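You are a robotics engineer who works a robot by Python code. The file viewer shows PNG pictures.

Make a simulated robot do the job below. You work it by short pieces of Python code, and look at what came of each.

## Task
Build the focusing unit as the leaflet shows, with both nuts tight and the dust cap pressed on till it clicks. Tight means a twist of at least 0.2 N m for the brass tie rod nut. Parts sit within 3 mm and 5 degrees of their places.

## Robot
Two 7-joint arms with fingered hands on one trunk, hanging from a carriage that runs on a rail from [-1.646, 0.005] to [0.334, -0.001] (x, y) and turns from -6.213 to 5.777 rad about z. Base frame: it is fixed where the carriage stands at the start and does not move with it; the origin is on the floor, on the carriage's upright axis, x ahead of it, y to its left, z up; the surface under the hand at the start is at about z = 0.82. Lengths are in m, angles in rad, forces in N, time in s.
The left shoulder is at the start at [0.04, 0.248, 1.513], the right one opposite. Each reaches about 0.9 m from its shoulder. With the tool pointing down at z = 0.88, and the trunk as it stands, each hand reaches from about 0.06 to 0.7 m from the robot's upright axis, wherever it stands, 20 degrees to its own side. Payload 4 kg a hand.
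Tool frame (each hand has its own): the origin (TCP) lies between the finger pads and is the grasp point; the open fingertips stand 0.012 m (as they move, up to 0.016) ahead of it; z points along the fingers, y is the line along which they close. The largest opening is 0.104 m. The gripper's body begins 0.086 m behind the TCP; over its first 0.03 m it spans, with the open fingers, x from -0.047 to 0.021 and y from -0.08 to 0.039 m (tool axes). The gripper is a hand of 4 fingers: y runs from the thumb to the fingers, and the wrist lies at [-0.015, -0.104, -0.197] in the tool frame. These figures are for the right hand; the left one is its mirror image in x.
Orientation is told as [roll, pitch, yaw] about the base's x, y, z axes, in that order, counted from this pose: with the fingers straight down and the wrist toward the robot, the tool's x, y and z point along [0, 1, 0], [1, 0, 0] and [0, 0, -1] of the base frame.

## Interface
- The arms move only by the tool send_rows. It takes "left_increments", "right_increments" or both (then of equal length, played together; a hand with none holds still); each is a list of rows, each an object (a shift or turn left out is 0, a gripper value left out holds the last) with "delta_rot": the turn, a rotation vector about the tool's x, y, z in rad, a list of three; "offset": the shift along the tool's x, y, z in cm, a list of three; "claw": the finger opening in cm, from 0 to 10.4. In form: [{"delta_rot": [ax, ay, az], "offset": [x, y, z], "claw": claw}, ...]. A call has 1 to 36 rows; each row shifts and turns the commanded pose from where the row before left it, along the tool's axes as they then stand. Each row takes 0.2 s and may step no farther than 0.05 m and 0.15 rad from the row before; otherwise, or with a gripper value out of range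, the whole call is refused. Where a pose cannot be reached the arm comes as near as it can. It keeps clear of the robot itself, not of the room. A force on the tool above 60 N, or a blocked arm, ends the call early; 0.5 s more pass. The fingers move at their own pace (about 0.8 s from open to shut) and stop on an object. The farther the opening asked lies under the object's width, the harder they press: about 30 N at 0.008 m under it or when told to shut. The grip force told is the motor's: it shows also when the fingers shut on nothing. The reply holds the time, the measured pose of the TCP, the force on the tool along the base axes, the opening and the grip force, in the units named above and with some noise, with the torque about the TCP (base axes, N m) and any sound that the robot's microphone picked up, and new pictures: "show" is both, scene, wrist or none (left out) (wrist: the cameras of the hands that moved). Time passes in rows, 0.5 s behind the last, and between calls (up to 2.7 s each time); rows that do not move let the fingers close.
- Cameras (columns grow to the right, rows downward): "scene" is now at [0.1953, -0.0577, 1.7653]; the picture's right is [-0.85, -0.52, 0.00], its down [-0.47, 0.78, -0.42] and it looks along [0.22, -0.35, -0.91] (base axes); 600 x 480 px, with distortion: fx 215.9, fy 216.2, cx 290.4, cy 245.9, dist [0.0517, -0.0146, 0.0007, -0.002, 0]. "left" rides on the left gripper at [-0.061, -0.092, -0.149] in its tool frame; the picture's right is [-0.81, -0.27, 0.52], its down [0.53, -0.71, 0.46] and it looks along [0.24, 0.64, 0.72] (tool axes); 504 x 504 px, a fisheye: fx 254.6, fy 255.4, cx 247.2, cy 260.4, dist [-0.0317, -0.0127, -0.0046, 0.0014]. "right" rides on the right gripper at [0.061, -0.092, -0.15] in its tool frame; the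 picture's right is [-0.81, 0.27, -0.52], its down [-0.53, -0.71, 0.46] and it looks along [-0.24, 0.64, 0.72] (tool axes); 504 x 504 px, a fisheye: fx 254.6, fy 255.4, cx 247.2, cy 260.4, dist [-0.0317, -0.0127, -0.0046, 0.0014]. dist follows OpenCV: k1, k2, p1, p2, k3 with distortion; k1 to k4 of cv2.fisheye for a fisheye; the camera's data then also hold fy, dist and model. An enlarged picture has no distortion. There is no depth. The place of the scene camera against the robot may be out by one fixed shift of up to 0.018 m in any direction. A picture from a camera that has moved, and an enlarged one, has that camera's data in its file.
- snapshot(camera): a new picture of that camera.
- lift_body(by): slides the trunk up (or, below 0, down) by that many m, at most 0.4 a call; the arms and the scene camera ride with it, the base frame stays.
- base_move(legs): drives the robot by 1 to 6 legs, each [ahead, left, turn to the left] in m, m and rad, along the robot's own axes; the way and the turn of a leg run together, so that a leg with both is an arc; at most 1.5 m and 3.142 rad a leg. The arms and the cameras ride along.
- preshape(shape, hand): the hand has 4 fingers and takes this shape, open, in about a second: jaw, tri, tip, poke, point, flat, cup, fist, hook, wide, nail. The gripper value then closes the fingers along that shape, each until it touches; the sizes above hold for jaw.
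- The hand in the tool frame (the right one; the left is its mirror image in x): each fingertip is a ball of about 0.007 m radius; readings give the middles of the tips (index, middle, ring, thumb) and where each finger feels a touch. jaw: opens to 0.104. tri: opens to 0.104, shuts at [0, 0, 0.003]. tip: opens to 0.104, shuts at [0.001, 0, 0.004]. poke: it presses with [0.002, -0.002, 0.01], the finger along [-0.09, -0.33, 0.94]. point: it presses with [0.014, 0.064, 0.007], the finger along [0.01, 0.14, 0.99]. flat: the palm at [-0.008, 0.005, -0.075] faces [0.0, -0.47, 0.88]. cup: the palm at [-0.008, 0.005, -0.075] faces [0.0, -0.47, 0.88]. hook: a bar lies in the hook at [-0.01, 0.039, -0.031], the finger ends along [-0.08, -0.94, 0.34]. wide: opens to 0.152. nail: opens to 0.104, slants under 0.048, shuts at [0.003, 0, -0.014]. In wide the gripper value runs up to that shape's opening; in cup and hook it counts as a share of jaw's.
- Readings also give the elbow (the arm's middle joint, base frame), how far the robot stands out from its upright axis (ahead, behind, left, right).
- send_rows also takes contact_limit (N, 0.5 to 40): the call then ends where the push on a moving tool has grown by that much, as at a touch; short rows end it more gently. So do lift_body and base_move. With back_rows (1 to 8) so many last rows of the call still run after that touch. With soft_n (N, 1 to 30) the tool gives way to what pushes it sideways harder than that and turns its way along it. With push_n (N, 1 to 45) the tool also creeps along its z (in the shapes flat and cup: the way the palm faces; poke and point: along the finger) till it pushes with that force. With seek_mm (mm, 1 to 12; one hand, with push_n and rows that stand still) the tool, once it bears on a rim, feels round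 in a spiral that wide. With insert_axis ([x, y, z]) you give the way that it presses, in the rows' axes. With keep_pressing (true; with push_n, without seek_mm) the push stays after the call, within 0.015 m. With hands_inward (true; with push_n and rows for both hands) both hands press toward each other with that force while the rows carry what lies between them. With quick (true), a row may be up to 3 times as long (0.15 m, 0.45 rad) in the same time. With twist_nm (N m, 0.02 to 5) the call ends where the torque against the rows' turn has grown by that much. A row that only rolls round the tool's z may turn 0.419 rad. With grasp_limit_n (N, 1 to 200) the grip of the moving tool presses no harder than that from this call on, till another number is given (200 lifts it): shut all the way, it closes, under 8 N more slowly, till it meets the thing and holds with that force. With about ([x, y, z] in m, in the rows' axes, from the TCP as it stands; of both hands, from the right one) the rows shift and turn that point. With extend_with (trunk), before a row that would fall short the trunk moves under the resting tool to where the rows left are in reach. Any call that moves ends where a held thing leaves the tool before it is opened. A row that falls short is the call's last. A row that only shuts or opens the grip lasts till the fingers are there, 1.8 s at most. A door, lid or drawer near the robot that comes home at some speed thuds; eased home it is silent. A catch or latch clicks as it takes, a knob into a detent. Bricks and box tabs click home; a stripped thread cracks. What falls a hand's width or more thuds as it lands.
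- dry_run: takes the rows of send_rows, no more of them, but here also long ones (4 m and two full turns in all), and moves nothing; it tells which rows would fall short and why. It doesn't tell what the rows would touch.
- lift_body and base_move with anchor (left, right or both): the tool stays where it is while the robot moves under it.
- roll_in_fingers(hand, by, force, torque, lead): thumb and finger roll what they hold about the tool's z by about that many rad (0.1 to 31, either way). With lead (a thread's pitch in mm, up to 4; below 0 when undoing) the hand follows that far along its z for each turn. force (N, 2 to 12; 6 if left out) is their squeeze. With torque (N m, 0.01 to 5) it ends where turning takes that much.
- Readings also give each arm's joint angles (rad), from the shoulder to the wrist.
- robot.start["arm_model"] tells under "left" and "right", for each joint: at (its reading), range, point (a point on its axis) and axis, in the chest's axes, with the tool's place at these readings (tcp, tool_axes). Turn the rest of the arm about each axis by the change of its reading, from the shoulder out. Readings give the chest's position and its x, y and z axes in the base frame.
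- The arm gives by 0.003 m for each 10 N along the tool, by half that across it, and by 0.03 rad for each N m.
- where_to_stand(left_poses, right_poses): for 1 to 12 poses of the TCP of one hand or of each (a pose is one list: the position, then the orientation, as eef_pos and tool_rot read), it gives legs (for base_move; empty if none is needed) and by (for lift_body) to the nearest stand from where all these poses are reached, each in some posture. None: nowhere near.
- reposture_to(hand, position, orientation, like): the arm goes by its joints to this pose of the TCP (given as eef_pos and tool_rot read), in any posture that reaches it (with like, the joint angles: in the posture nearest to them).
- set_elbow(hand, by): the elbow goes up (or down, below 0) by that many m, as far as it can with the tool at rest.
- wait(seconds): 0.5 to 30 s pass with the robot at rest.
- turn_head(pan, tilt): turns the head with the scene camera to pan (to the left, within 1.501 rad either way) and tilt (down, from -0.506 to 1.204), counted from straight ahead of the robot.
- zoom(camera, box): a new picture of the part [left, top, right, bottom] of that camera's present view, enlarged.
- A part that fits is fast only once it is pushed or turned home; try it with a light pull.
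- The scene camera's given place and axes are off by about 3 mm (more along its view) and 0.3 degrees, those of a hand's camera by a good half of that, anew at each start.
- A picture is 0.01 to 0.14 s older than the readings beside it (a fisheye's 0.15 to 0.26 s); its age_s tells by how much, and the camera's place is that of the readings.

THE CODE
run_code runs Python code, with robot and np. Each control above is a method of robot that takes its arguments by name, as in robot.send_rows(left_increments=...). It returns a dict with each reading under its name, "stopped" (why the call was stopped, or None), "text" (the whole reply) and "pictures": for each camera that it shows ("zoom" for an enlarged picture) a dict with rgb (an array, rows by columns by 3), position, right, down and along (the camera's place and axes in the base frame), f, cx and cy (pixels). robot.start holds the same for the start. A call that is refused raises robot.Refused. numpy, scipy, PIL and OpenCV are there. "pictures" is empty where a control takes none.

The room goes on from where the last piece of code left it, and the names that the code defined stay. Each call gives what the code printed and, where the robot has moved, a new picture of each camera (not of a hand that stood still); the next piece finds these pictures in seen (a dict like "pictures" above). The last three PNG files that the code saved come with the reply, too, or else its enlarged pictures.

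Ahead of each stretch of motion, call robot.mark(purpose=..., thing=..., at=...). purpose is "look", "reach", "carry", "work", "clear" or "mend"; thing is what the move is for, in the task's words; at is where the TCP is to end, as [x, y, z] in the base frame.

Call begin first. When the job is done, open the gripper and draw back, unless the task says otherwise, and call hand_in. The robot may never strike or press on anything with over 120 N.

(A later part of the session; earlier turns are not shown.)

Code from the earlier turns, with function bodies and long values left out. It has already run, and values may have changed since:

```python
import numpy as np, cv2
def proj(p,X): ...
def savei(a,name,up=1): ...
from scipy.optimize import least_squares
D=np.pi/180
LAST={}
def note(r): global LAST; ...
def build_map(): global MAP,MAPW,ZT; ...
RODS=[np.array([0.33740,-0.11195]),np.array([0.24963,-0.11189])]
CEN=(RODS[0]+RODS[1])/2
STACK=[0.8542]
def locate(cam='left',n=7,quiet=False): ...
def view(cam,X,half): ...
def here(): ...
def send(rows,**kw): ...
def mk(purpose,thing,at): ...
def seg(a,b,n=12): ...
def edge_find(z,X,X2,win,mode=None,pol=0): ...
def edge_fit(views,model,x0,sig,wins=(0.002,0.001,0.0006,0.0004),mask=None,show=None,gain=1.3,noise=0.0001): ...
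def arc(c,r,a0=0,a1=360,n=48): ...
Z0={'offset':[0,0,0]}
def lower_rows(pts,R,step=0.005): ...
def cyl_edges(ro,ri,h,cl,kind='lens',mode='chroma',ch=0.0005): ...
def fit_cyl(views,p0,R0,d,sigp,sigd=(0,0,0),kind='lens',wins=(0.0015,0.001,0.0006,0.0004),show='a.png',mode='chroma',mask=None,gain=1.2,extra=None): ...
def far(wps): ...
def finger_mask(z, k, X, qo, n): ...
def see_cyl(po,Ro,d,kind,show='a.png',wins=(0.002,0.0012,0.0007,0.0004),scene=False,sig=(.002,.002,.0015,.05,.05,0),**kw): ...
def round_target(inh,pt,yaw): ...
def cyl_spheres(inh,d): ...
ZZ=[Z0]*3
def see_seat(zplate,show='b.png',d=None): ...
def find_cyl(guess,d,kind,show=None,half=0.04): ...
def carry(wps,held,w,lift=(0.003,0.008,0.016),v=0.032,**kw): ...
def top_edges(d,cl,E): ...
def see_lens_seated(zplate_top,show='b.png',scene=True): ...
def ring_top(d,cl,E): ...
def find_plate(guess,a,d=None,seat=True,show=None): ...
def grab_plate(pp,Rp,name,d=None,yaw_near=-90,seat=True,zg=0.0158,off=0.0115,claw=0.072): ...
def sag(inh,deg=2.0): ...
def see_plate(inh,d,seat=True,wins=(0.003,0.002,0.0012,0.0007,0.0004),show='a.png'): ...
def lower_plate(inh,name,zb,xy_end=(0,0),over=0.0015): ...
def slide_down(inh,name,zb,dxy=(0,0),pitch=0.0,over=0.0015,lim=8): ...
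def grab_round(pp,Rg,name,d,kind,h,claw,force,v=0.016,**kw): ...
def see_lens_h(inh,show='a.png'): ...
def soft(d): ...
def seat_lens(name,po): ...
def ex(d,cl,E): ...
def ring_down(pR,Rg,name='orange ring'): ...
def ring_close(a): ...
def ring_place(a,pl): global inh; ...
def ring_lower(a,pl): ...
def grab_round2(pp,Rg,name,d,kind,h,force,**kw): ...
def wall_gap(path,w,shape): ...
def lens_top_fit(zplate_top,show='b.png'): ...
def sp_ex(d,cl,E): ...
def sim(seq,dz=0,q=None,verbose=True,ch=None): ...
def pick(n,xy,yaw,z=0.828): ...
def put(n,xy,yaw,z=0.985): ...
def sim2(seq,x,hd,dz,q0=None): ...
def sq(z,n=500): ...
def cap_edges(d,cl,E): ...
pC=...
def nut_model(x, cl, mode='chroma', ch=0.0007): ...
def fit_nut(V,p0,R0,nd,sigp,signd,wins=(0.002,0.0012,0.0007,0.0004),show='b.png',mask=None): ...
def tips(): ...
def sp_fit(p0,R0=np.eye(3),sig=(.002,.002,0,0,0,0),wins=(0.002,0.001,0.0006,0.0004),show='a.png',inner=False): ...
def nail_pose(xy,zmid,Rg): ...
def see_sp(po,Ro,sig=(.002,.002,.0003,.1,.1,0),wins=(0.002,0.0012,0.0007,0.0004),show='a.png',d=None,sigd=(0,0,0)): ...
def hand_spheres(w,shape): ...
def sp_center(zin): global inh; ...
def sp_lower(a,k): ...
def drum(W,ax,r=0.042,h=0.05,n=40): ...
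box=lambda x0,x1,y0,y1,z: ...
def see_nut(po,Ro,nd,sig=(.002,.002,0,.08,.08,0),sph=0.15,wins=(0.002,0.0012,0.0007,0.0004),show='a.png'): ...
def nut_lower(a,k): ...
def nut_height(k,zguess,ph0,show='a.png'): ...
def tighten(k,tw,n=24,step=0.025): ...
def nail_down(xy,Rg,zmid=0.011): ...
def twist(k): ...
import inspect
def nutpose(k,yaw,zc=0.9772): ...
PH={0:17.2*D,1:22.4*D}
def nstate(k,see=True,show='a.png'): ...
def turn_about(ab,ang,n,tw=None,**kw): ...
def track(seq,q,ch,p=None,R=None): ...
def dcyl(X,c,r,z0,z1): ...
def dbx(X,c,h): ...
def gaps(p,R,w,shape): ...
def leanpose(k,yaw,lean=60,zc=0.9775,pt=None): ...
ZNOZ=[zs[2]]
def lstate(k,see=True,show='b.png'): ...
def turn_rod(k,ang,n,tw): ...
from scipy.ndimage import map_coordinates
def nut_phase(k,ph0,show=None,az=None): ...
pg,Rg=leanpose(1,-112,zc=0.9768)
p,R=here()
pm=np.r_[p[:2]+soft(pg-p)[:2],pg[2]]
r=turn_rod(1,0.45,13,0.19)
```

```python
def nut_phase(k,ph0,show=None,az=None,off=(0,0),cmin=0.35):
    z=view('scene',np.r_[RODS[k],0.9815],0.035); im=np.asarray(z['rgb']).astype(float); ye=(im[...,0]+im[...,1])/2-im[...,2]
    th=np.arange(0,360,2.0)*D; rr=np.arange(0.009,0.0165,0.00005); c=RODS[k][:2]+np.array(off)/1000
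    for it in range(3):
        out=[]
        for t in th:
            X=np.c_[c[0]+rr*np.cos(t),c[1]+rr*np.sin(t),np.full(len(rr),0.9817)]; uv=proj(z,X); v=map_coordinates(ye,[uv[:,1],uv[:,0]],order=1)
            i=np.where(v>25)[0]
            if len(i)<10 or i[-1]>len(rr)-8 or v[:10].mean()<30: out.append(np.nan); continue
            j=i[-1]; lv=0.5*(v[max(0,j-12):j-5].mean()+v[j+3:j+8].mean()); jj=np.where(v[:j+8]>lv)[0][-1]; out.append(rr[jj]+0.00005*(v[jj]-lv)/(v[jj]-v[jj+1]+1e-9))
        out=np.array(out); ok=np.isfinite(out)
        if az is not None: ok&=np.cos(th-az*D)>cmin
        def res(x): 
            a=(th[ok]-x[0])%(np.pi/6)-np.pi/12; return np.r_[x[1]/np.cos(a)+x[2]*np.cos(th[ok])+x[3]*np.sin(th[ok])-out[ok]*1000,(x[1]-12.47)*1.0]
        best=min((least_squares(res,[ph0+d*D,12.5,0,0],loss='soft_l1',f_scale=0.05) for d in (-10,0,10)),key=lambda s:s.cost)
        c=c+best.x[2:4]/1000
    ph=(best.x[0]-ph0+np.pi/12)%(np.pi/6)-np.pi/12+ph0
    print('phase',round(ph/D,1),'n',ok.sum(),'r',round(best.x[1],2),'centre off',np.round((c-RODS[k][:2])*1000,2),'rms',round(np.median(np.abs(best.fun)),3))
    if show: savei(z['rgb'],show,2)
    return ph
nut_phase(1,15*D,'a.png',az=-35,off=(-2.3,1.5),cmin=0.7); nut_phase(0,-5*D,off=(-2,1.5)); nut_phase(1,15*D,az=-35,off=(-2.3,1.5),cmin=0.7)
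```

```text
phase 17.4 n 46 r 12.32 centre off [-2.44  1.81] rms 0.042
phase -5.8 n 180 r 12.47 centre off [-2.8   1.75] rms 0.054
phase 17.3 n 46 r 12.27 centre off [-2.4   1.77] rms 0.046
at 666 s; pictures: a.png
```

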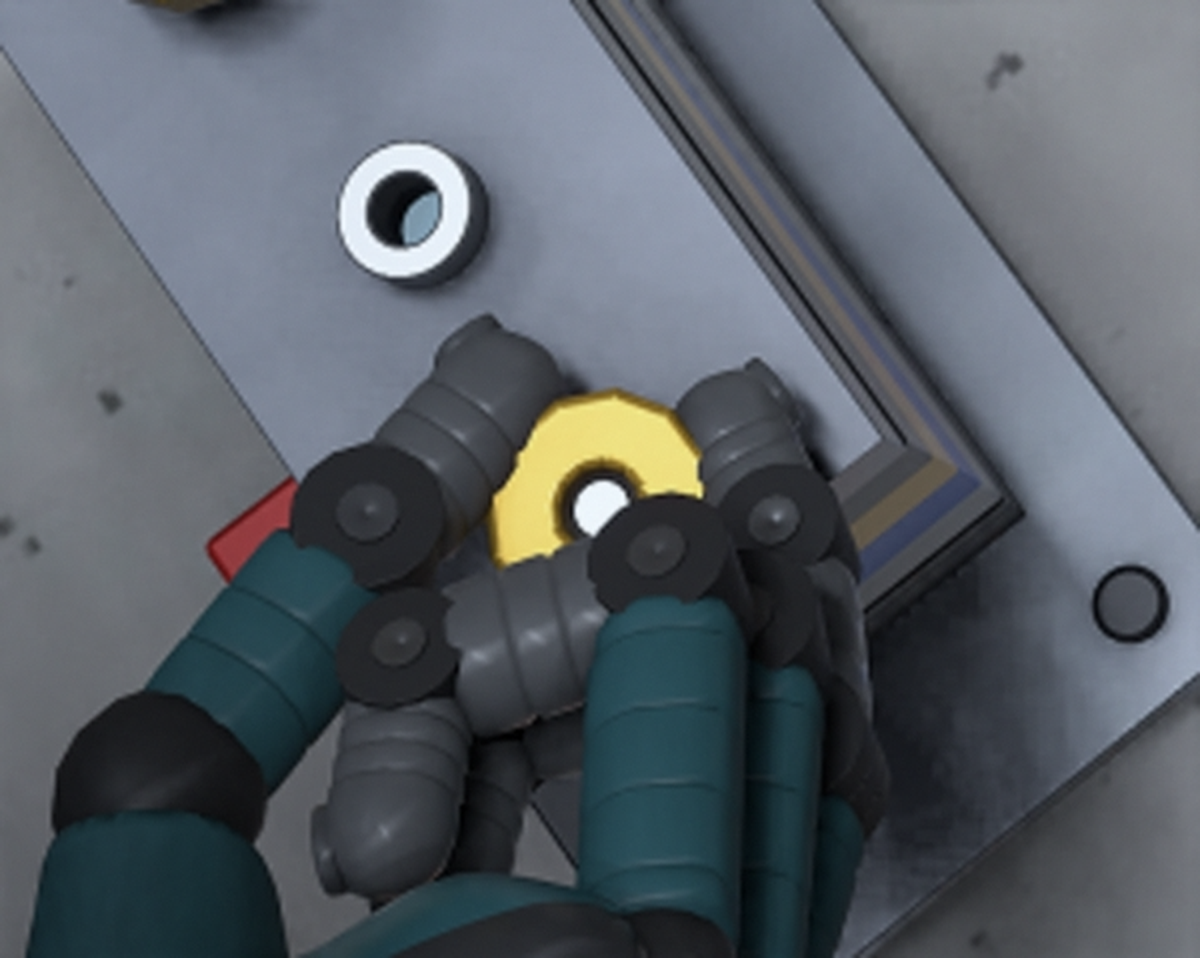

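```python
pg,Rg=leanpose(1,-126,zc=0.9768)
mk('mend','brass tie rod nut (right)',pg)
p,R=here(); ax=R.T@[0,0,1]
r=send([{'claw':3.2}]+[{'delta_rot':list(ax*10.7*D/2)}]*2+ZZ); locate(); lstate(1); p,R=here(); print('to go',np.round((pg-p)*1000,2)); print(LAST['left_torque']); PH[1]=nut_phase(1,17*D,az=-35,off=(-.4,.4),cmin=0.4)
```

```text
t 668.5 stopped: None | pos [ 247.3 -109.5  978.5] rpy [  59.99    0.34 -126.97] F [0.4, 0.8, -0.2] T [0.01, 0.0, 0.03] w 0.0319 g 0.0
   q [-0.571, 0.651, -1.187, 1.854, -1.548, -1.398, 0.78] elbow [0.4739, 0.1167, 1.2779] chest z 1.516
    left_mean force: [0.0, -0.11, 0.13]
    left_fingertips: [[-0.0006, 0.0229, 0.0038], [0.0078, -0.0032, -0.0474], [0.0252, -0.0069, -0.0549], [0.0001, -0.025, 0.0029]]
    left joints allow a turn about the tool's z of: [3.316, -2.269]
locate: n 108 of 143 rms 0.095 sd [0.06 0.04 0.05 0.1  0.09 0.13] 
   TCP in map [ 247.79 -109.97  978.78] rpy [  59.95    0.38 -126.58] map-reading [ 0.49 -0.47  0.28] [0.9 0.1 6.8]
  TWIST 0.028 F(fwd,y,up) [-0.2 -0.9 -0.2] yaw -126.6 index [ 0.4 22.4 -0.8] thumb [ -0.1 -25.4   0.6] w 0.0319 g 0.0
to go [-0.5  -0.83 -0.17]
[0.01, 0.0, 0.03]
phase 18.6 n 66 r 12.49 centre off [-0.46  0.39] rms 0.021
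at 668 s; pictures: scene, left, a.png, b.png
```

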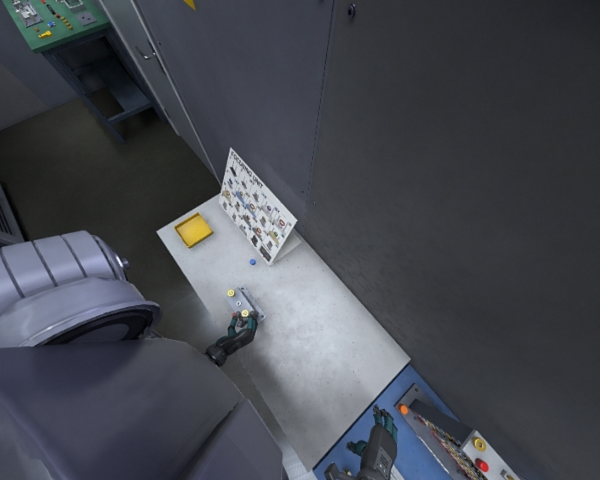

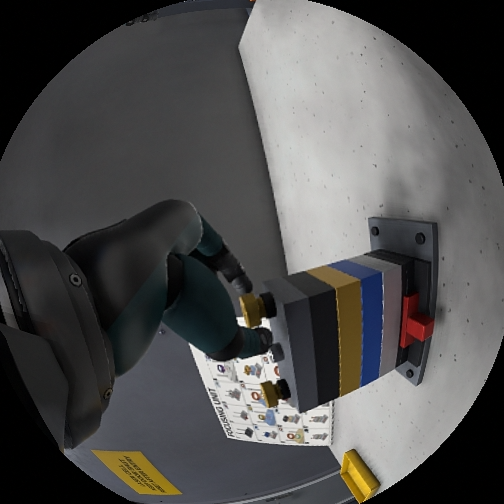

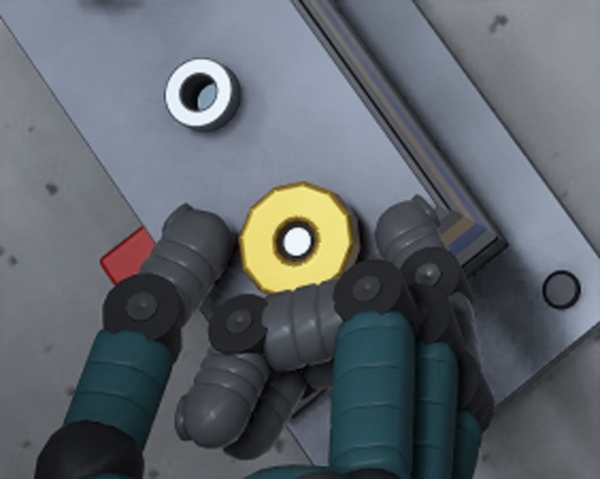

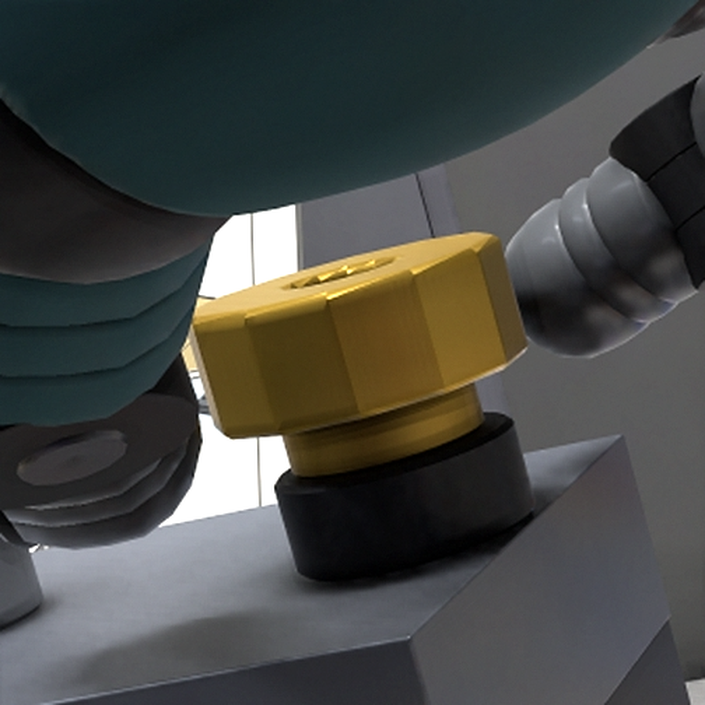

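```python
mk('work','brass tie rod nut (right)',pg)
r=send([{'claw':0.0},Z0],grasp_limit_n=10); lstate(1,False)
r=send([{'claw':0.0},Z0,Z0],grasp_limit_n=29); locate(); lstate(1); PH[1]=nut_phase(1,18*D,az=-35,off=(-.4,.4),cmin=0.4)
```

```text
t 670.0 stopped: None | pos [ 246.9 -109.8  978.6] rpy [  59.99    0.23 -127.08] F [-1.0, -1.8, -0.4] T [-0.04, 0.0, -0.02] w 0.0187 g 10.0
   q [-0.571, 0.653, -1.187, 1.854, -1.55, -1.396, 0.782] elbow [0.475, 0.1179, 1.2803] chest z 1.516
    left_mean force: [-0.77, -1.03, 0.21]
    left_fingertips: [[0.0005, 0.0164, 0.0036], [0.0084, -0.0037, -0.0538], [0.025, -0.0071, -0.0621], [-0.0003, -0.0194, 0.0034]]
    left_touch: [[-0.0001, 0.0122, 0.0049], -, -, [-0.0017, -0.0129, 0.0017]]
    left joints allow a turn about the tool's z of: [3.316, -2.269]
  TWIST -0.014 F(fwd,y,up) [ 0.3  2.  -0.4] yaw -126.7 index [ 0.6 16.4  0.4] thumb [  0.  -19.4   0. ] w 0.0187 g 10.0
  touch [array([ 1.4, 12.2, -0.7]), None, None, array([ -2.1, -12.9,  -0.4])]
t 670.9 stopped: None | pos [ 247.  -109.6  978.4] rpy [  59.93    0.17 -127.2 ] F [-1.3, -1.1, 0.6] T [-0.03, 0.05, -0.13] w 0.0149 g 29.3
   q [-0.571, 0.654, -1.189, 1.854, -1.552, -1.396, 0.784] elbow [0.4744, 0.1202, 1.2771] chest z 1.516
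    left_mean force: [-0.99, -1.43, -0.03]
    left_fingertips: [[-0.0005, 0.0149, 0.0036], [0.0076, -0.0018, -0.0581], [0.0255, -0.003, -0.0649], [0.0003, -0.0179, 0.0027]]
    left_touch: [[0.0002, 0.0117, 0.0052], -, -, [-0.0001, -0.0129, 0.0025]]
    left joints allow a turn about the tool's z of: [3.316, -2.269]
locate: n 102 of 139 rms 0.094 sd [0.06 0.04 0.06 0.1  0.09 0.13] 
   TCP in map [ 247.57 -110.94  978.7 ] rpy [  60.01    0.32 -127.08] map-reading [ 0.57 -1.34  0.3 ] [ 1.3 -2.7  2. ]
  TWIST -0.127 F(fwd,y,up) [-0.4  1.7  0.6] yaw -127.1 index [ 0.7 15.4 -0.6] thumb [  0.3 -17.4   0.7] w 0.0149 g 29.3
  touch [array([ 2.4, 12.2, -0.8]), None, None, array([ -0.1, -12.4,   0.4])]
phase 19.3 n 66 r 12.51 centre off [-0.23  0.57] rms 0.017
at 671 s; pictures: scene, left, a.png, b.png
```

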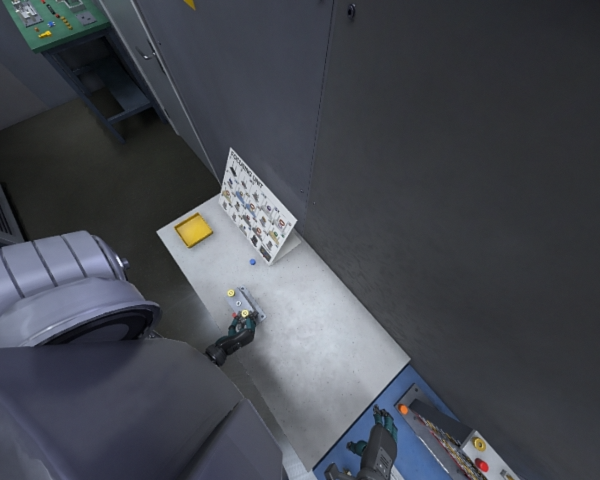

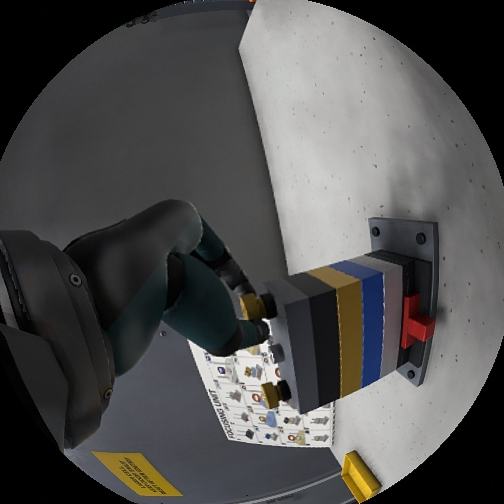

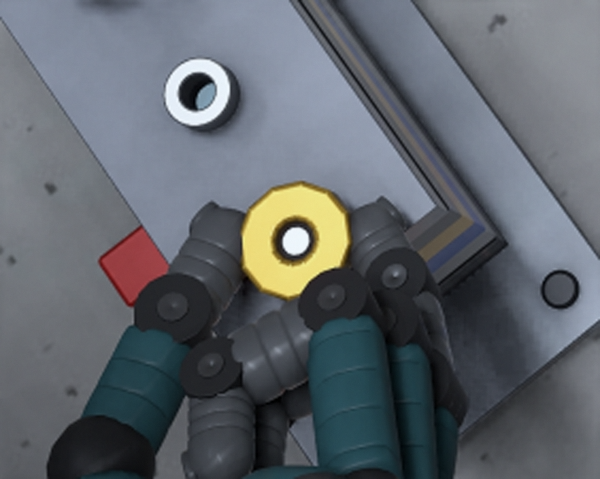

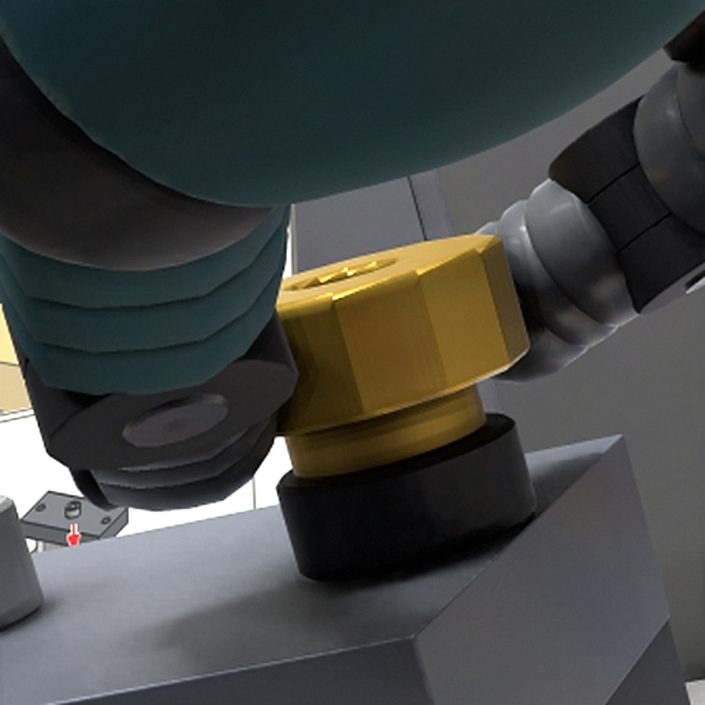

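```python
r=turn_rod(1,0.245,7,0.43); locate(); lstate(1); PH[1]=nut_phase(1,15*D,az=-45,off=(-.4,.4),cmin=0.4); print([l for l in r['text'].split('\n') if 'sound' in l or 'heard' in l or 'stop' in l])
```

```text
t 672.6 stopped: None | pos [ 247.5 -109.1  978.8] rpy [  59.99    0.23 -140.83] F [-0.6, 0.9, 0.3] T [0.02, -0.03, 0.12] w 0.0148 g 29.2
   q [-0.539, 0.792, -1.244, 1.887, -1.616, -1.255, 0.801] elbow [0.5113, 0.0997, 1.2994] chest z 1.5161
    left_fingertips: [[-0.0003, 0.0154, 0.0041], [0.0076, -0.0018, -0.0581], [0.0255, -0.003, -0.0649], [-0.0018, -0.0169, 0.0023]]
    left_touch: [[-0.0002, 0.0124, 0.0042], -, -, [-0.0009, -0.0124, 0.002]]
    left joints allow a turn about the tool's z of: [3.491, -2.269]
locate: n 115 of 165 rms 0.1 sd [0.05 0.04 0.06 0.1  0.08 0.12] 
   TCP in map [ 248.84 -110.    979.12] rpy [  60.01    0.36 -139.98] map-reading [ 1.34 -0.9   0.32] [ 1.1 -2.  15. ]
  TWIST 0.12 F(fwd,y,up) [-1.1 -0.1  0.3] yaw -140.0 index [ 1.4 14.8 -0.3] thumb [ -0.9 -17.5  -0.5] w 0.0148 g 29.2
  touch [array([ 1.6, 11.8, -0.2]), None, None, array([ -0.7, -13. ,   0.4])]
phase 18.5 n 66 r 12.52 centre off [-0.4   0.22] rms 0.017
[]
at 673 s; pictures: scene, left, a.png, b.png
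```

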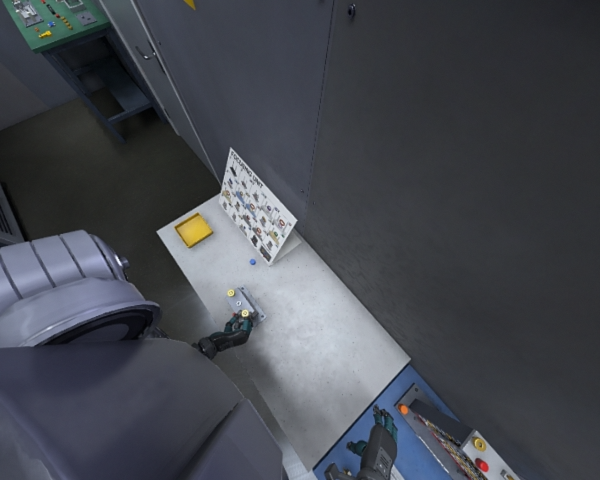

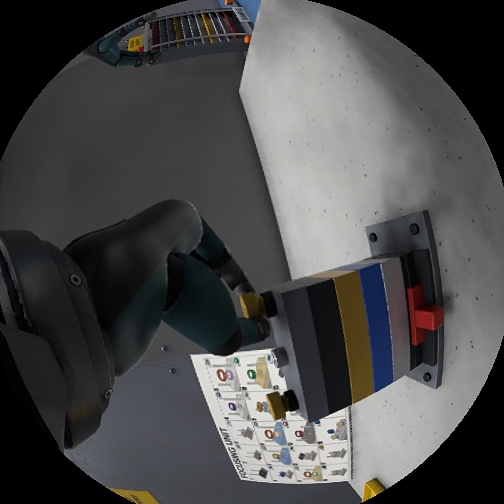

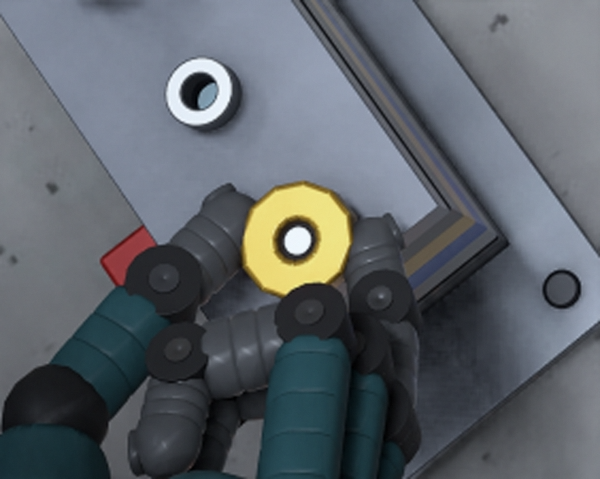

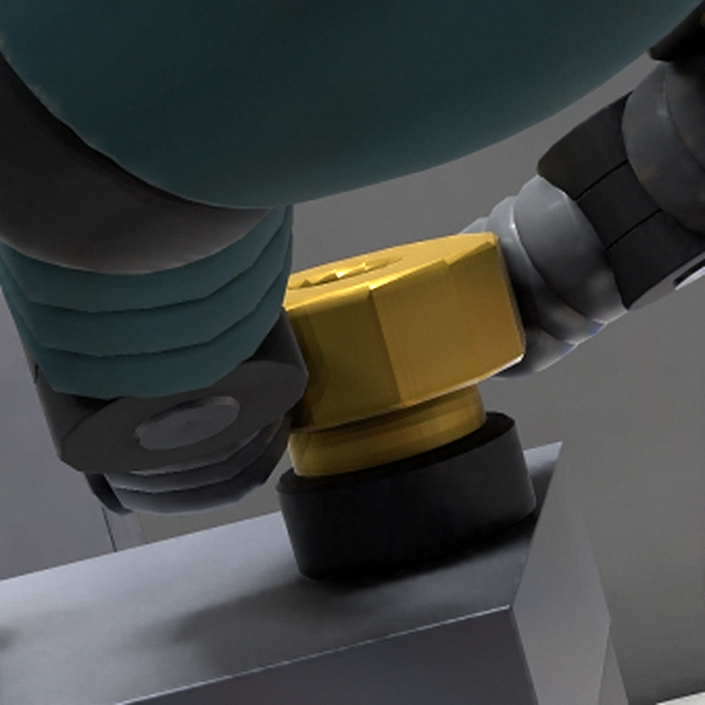

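```python
r=turn_rod(1,0.14,5,0.18); locate(); lstate(1); PH[1]=nut_phase(1,15*D,az=-55,off=(-.4,.4),cmin=0.4); print([l for l in r['text'].split('\n') if 'sound' in l or 'heard' in l or 'stop' in l])
```

```text
t 674.4 stopped: None | pos [ 247.7 -109.   979.3] rpy [  60.1     0.52 -148.57] F [2.0, 1.3, 0.2] T [0.04, -0.03, 0.2] w 0.015 g 28.2
   q [-0.515, 0.864, -1.274, 1.902, -1.66, -1.171, 0.812] elbow [0.5307, 0.0904, 1.3057] chest z 1.516
    left_fingertips: [[-0.0003, 0.0154, 0.0041], [0.0076, -0.0018, -0.0581], [0.0255, -0.003, -0.0649], [-0.0017, -0.0159, 0.0024]]
    left_touch: [[0.0003, 0.0116, 0.0045], -, -, [-0.0022, -0.0122, 0.0028]]
    left joints allow a turn about the tool's z of: [3.491, -2.269]
locate: n 122 of 164 rms 0.091 sd [0.05 0.04 0.05 0.09 0.07 0.11] 
   TCP in map [ 249.2  -110.03  979.66] rpy [  60.08    0.68 -148.53] map-reading [ 1.5  -1.03  0.36] [ 1.9 -2.3  0.6]
  TWIST 0.196 F(fwd,y,up) [-0.1 -2.4  0.2] yaw -148.5 index [ 1.6 14.8  0.2] thumb [ -0.6 -16.5   0.2] w 0.015 g 28.2
  touch [array([ 2.2, 11. ,  0.5]), None, None, array([ -0.5, -12.8,  -0.5])]
phase 17.5 n 66 r 12.54 centre off [-0.77  0.12] rms 0.024
[]
at 674 s; pictures: scene, left, a.png, b.png
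```

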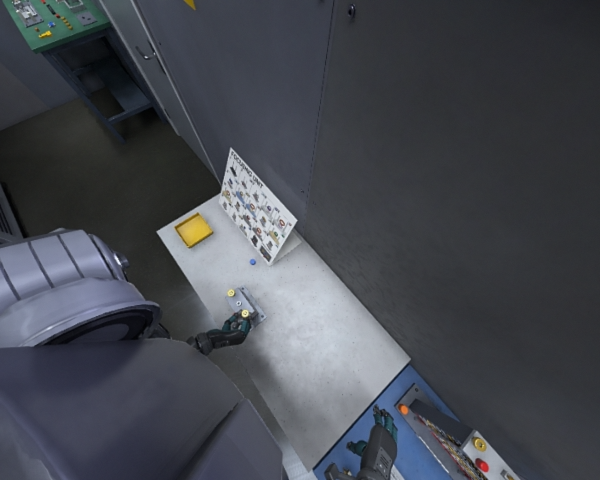

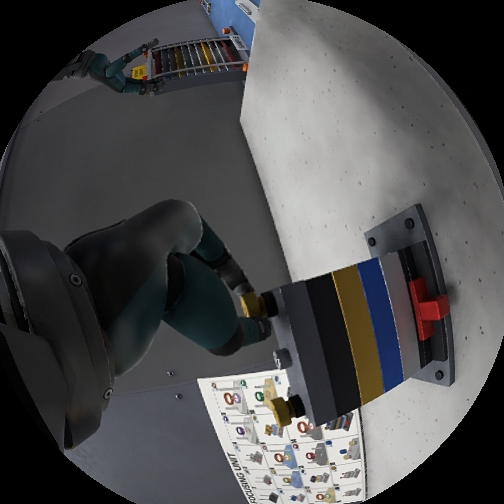

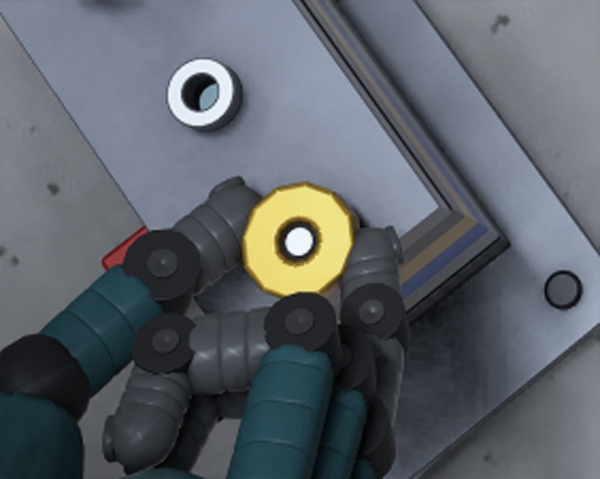

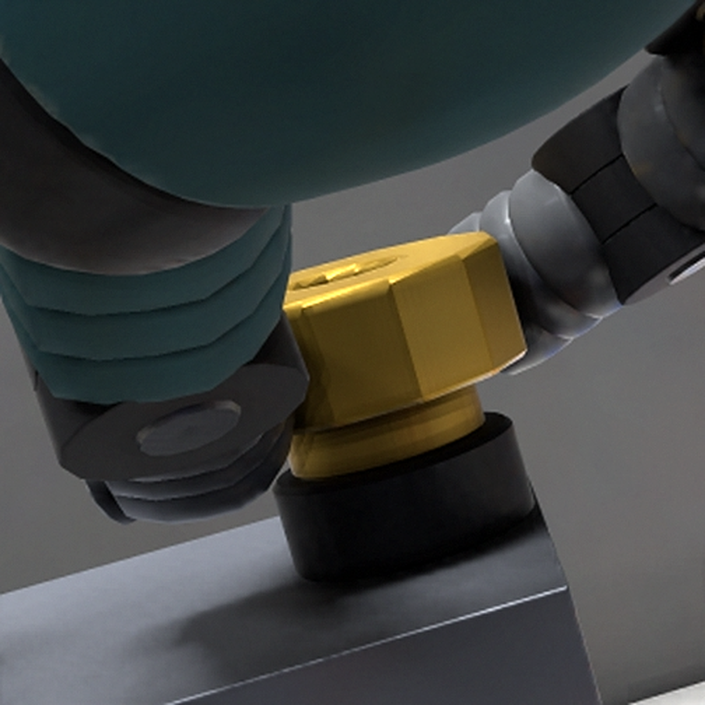

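```python
for i in range(3):
    r=turn_rod(1,0.08,3,0.12); locate(quiet=True); lstate(1); PH[1]=nut_phase(1,PH[1]-2*D,az=-60-5*i,off=(-.4,.4),cmin=0.4)
    p,R=here(); f=np.cross([0,0,1],R[:,1]); Ff=np.array(LAST['left_force'])@f
    if twist(1)>0.275 or abs(Ff)>2.5 or r['stopped'] or twist(1)<0.15: break
```

```text
t 675.3 stopped: None | pos [ 248.7 -107.4  978.9] rpy [  60.05    0.52 -153.21] F [-0.2, 1.6, -0.8] T [0.03, -0.04, 0.21] w 0.015 g 29.2
   q [-0.497, 0.909, -1.29, 1.909, -1.691, -1.121, 0.829] elbow [0.5365, 0.0793, 1.3169] chest z 1.516
    left_fingertips: [[-0.0003, 0.0154, 0.0041], [0.0076, -0.0018, -0.0581], [0.0255, -0.003, -0.0649], [-0.0017, -0.0159, 0.0024]]
    left_touch: [[-0.0002, 0.0128, 0.004], -, -, [-0.0018, -0.0121, 0.0032]]
    left joints allow a turn about the tool's z of: [3.491, -2.443]
  TWIST 0.21 F(fwd,y,up) [-1.5 -0.6 -0.8] yaw -151.9 index [ 1.2 14.5  0.4] thumb [ -0.9 -16.8   0.3] w 0.015 g 29.2
  touch [array([ 1.2, 11.9,  0.6]), None, None, array([ -0.3, -13. ,  -0.2])]
phase 16.8 n 67 r 12.52 centre off [-0.61  0.07] rms 0.029
t 676.4 stopped: None | pos [ 249.1 -107.1  978.8] rpy [  60.22    0.52 -157.91] F [1.9, 0.6, 0.7] T [-0.01, -0.02, 0.3] w 0.0153 g 28.8
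   q [-0.476, 0.949, -1.307, 1.915, -1.728, -1.07, 0.848] elbow [0.547, 0.0726, 1.3227] chest z 1.516
    left_fingertips: [[-0.0003, 0.0154, 0.0041], [0.0076, -0.0018, -0.0581], [0.0255, -0.003, -0.0649], [-0.0017, -0.0159, 0.0024]]
    left_touch: [[-0.0005, 0.0131, 0.0042], -, -, [-0.0017, -0.0111, 0.0025]]
    left joints allow a turn about the tool's z of: [3.491, -2.443]
  TWIST 0.296 F(fwd,y,up) [ 0.2 -2.   0.7] yaw -157.7 index [ 1.5 14.2  0.1] thumb [ -0.7 -17.1   0.1] w 0.0153 g 28.8
  touch [array([ 1.5, 11.9, -0.1]), None, None, array([ -0.6, -12.3,   0. ])]
phase 13.6 n 66 r 12.53 centre off [-0.72  0.31] rms 0.033
at 676 s; pictures: scene, left, a.png, b.png
```

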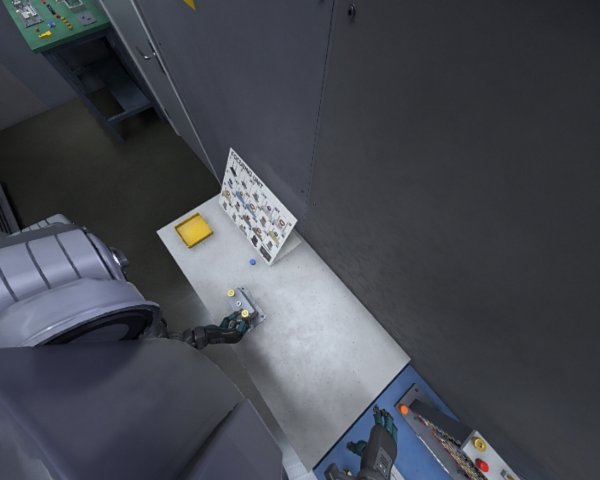

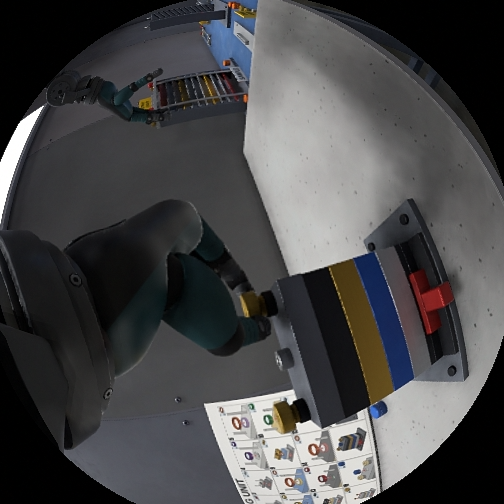

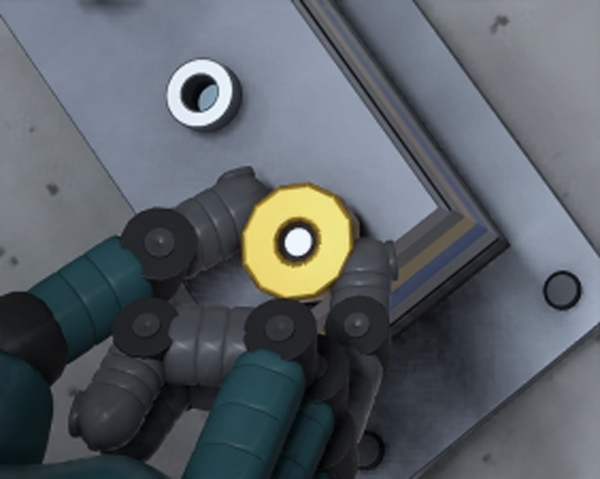

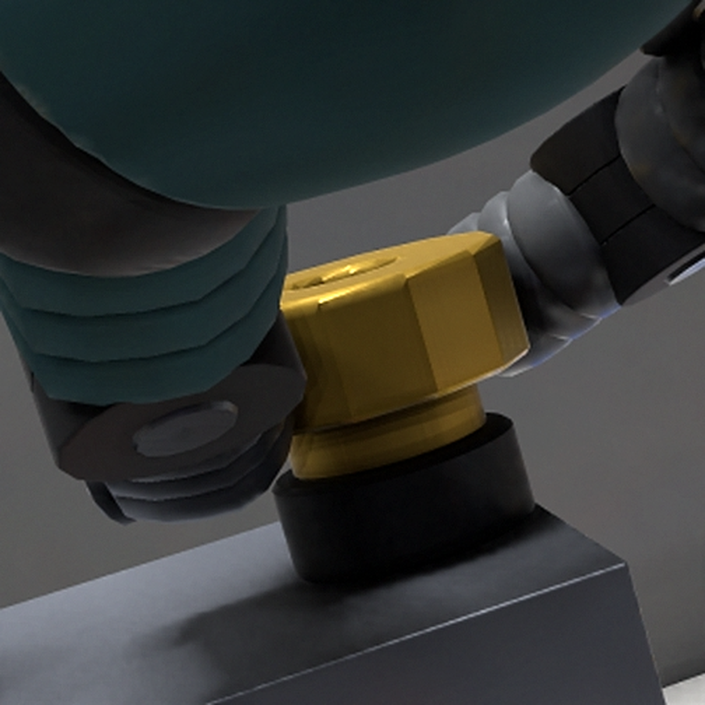

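```python
tw=[]
for i in range(2):
    r=robot.wait(seconds=0.5); note(r); tw.append(twist(1))
print(tw); PH[1]=nut_phase(1,PH[1],az=-65,off=(-.4,.4),cmin=0.2)
```

```text
[np.float64(0.239), np.float64(0.297)]
phase 13.6 n 78 r 12.46 centre off [-0.68  0.23] rms 0.039
at 677 s; pictures: scene, 2460_zoom.png
```

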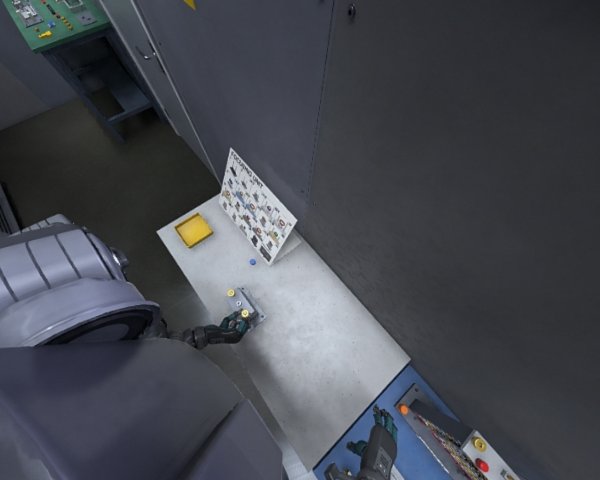

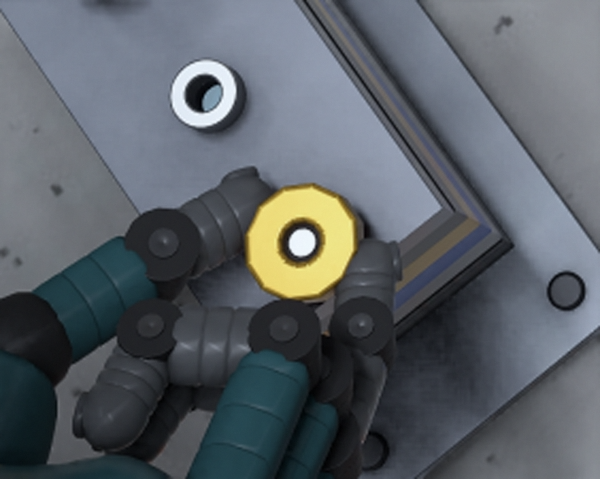

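```python
r=turn_rod(1,0.08,3,0.10); locate(quiet=True); lstate(1); PH[1]=nut_phase(1,PH[1]-2*D,az=-70,off=(-.4,.4),cmin=0.2); print([l for l in r['text'].split('\n') if 'sound' in l or 'heard' in l or 'stop' in l])
```

```text
t 678.5 stopped: None | pos [ 248.7 -108.2  977.9] rpy [  60.22    0.52 -162.03] F [2.3, 1.0, 0.5] T [-0.02, 0.02, 0.34] w 0.0154 g 29.5
   q [-0.457, 0.986, -1.323, 1.918, -1.765, -1.023, 0.871] elbow [0.5567, 0.0645, 1.3291] chest z 1.516
    left_fingertips: [[-0.0003, 0.0154, 0.0041], [0.0076, -0.0018, -0.0581], [0.0255, -0.003, -0.0649], [-0.0017, -0.0159, 0.0024]]
    left_touch: [[-0.0007, 0.0132, 0.0034], -, -, [-0.0001, -0.0106, 0.0031]]
    left joints allow a turn about the tool's z of: [3.491, -2.443]
  TWIST 0.335 F(fwd,y,up) [-0.2 -2.5  0.5] yaw -161.9 index [ 1.4 14.   0.1] thumb [ -0.8 -17.3   0.1] w 0.0154 g 29.5
  touch [array([ 0.6, 11.8,  0.2]), None, None, array([  0.6, -12. ,   1.1])]
phase 10.4 n 79 r 12.45 centre off [-0.64  0.21] rms 0.028
[]
at 678 s; pictures: scene, left, a.png, b.png
```

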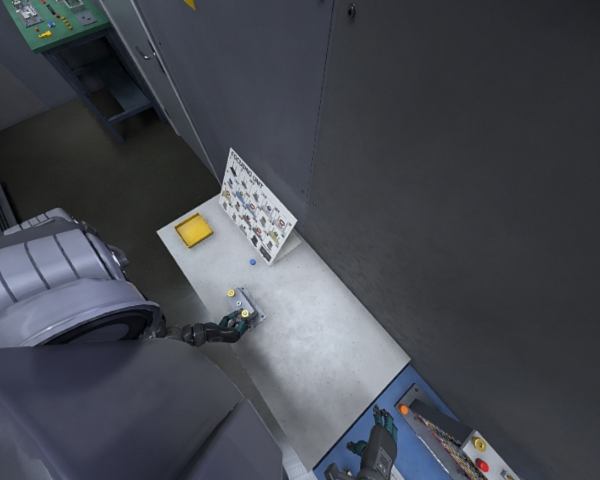

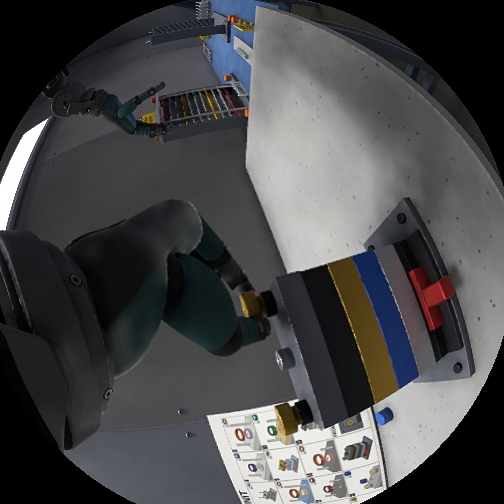

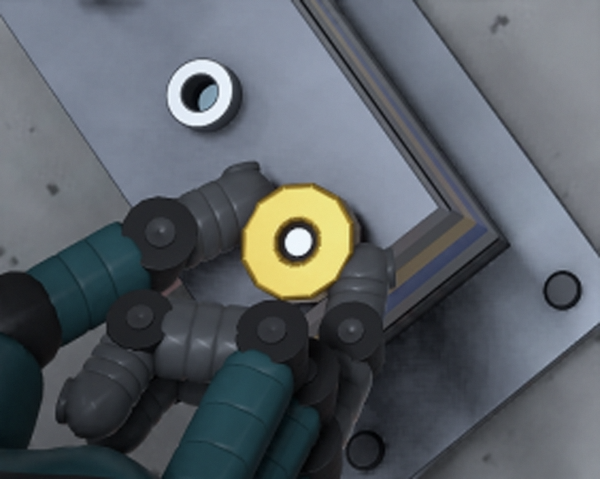

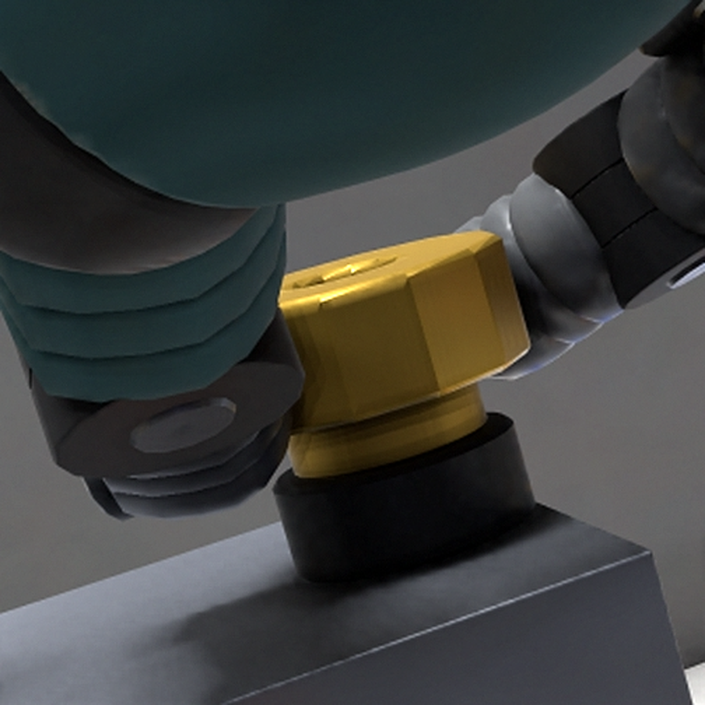

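```python
print(pC)
z=view('scene',np.r_[pC[:2],ZT+0.008],0.035); savei(z['rgb'],'a.png')
zn=view('left',np.r_[CEN[:2],0.965],0.016); ZNOZ.append(zn)
zs=view('scene',np.r_[CEN[:2],0.965],0.035)
z=robot.zoom(camera='left',box=[335,385,420,470])['pictures']['zoom']; savei(np.rot90(np.asarray(z['rgb']),-1).copy(),'b.png',1.5)
z=robot.zoom(camera='scene',box=[235,215,300,270])['pictures']['zoom']; savei(z['rgb'],'c.png',1.6)
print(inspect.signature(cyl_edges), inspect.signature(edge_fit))
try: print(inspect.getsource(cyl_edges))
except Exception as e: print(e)
```

```text
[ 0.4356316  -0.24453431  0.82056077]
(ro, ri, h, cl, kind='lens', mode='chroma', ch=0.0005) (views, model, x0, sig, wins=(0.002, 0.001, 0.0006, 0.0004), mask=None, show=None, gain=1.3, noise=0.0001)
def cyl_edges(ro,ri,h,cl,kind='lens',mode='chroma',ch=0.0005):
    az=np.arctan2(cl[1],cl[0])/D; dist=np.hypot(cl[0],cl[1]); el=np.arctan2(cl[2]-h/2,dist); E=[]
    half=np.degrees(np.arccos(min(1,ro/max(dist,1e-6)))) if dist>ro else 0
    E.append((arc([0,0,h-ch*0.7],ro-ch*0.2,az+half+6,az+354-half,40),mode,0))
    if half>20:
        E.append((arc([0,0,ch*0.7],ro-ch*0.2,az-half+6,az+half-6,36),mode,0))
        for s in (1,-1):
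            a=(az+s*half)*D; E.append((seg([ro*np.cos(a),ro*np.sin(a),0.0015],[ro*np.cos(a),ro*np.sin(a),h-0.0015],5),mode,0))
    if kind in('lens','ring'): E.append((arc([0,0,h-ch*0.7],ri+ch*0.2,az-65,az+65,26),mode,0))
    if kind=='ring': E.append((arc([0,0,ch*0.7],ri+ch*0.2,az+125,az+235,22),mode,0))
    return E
at 678 s; pictures: a.png, b.png, c.png
```

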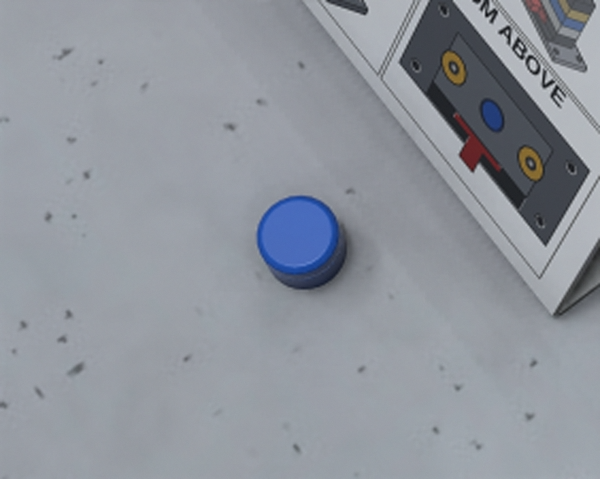

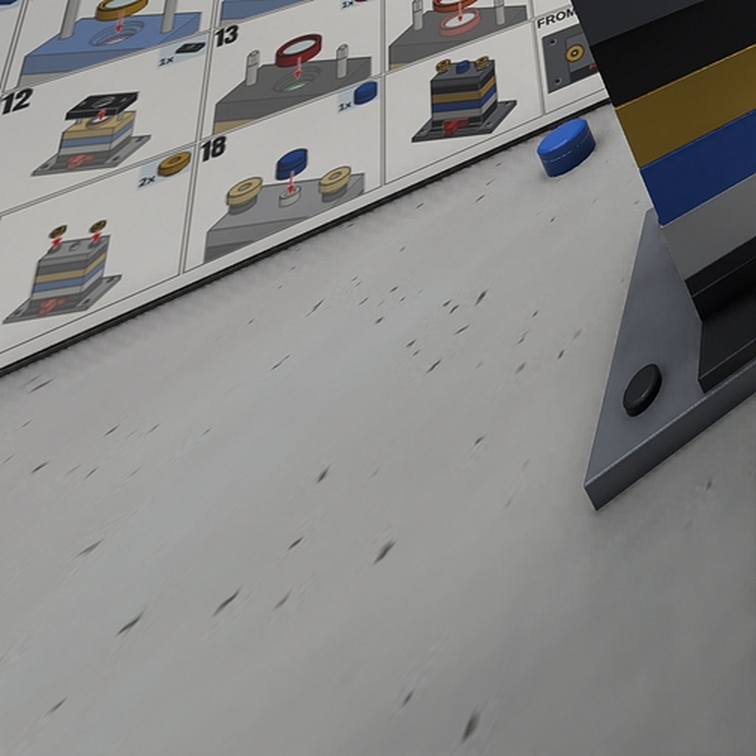

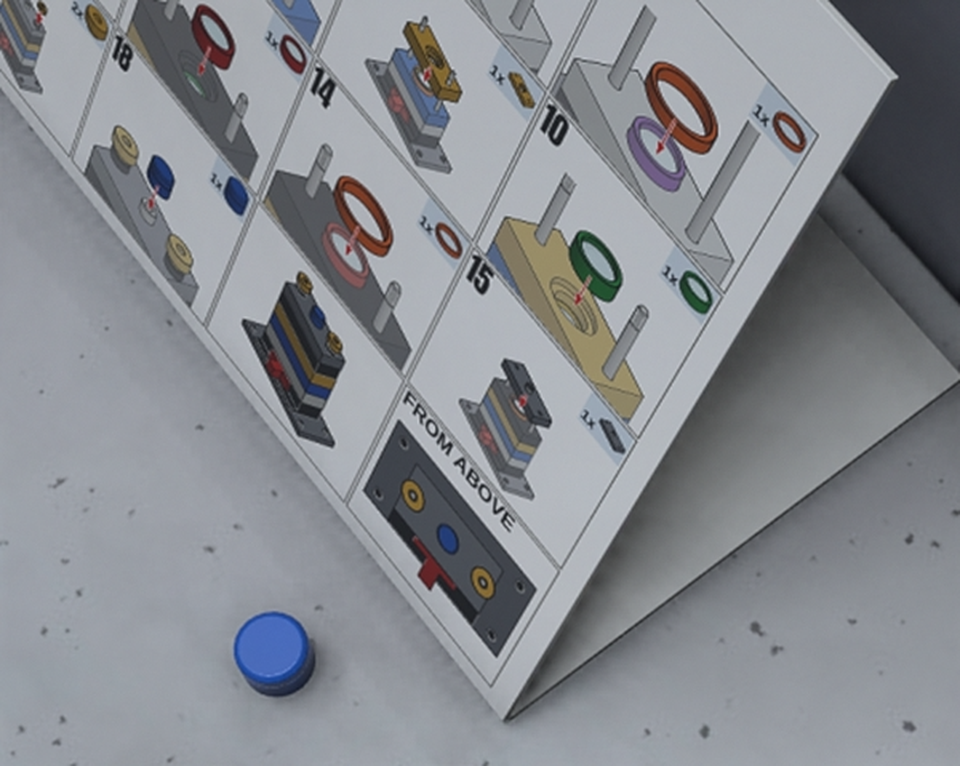

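```python
def noz_edges(d,cl,E):
    ro,ri,h=d; az=np.arctan2(cl[1],cl[0])/D; el=np.arctan2(cl[2]-h,np.hypot(cl[0],cl[1])); ch=0.0005; out=[]
    half=np.degrees(np.arccos(min(1,ro/np.hypot(cl[0],cl[1]))))
    if el<35*D:
        out.append((arc([0,0,h],ro-ch,az+110,az+250,16),'lum',0))
        for s in (1,-1):
            a=(az+s*half)*D; out.append((seg([ro*np.cos(a),ro*np.sin(a),0.002],[ro*np.cos(a),ro*np.sin(a),h-0.0015],7),'lum',0))
    else:
        out.append((arc([0,0,h],ro-ch,az-80,az+80,20),'lum',0)); out.append((arc([0,0,h],ro-ch,az+100,az+260,20),'lum',0))
    return out
import dis
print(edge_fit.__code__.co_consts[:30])
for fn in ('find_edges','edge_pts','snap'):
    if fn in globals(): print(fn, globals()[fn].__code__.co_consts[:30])
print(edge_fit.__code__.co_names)
```

```text
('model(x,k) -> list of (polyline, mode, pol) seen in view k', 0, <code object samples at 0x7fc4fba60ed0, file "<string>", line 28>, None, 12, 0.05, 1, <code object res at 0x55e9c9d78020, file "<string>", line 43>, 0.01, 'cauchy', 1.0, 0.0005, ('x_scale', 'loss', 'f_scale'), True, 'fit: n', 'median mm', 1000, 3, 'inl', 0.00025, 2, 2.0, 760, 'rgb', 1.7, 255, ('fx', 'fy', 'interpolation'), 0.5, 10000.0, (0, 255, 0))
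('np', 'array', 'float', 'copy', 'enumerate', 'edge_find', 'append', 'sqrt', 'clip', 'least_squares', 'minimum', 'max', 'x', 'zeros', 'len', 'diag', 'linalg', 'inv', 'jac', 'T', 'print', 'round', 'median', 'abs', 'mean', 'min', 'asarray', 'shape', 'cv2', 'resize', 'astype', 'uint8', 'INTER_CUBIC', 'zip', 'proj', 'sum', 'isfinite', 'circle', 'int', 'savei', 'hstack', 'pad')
at 678 s; pictures: none, as the robot has not moved
```

```python
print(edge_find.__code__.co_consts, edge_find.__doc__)
def tryfit(mode):
    global NOZ,NZD
    def ne(d,cl,E): return [(e,mode,pl) for e,m,pl in noz_edges(d,cl,E)]
    a,b,d=fit_cyl(ZNOZ+[zs],np.r_[CEN[:2],STACK[0]],np.eye(3),[0.008,0.004,0.0095],[.002,.002,0,0,0,0],sigd=(.001,0,.002),kind='noz',wins=(0.0012,0.0008,0.0005,0.0003),show='a.png',extra=ne,gain=1.6); return a,d
m=[c for c in edge_find.__code__.co_consts if isinstance(c,str) and len(c)<10]; print(m)
NOZ,NZD=tryfit('lum')
```

```text
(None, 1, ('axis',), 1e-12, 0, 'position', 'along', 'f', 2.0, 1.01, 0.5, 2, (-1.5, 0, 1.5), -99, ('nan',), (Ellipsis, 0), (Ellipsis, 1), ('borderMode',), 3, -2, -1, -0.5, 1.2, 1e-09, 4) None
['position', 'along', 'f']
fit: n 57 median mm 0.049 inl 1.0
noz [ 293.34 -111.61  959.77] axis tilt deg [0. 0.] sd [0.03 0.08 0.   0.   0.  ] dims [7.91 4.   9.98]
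at 678 s; pictures: none, as the robot has not moved
```

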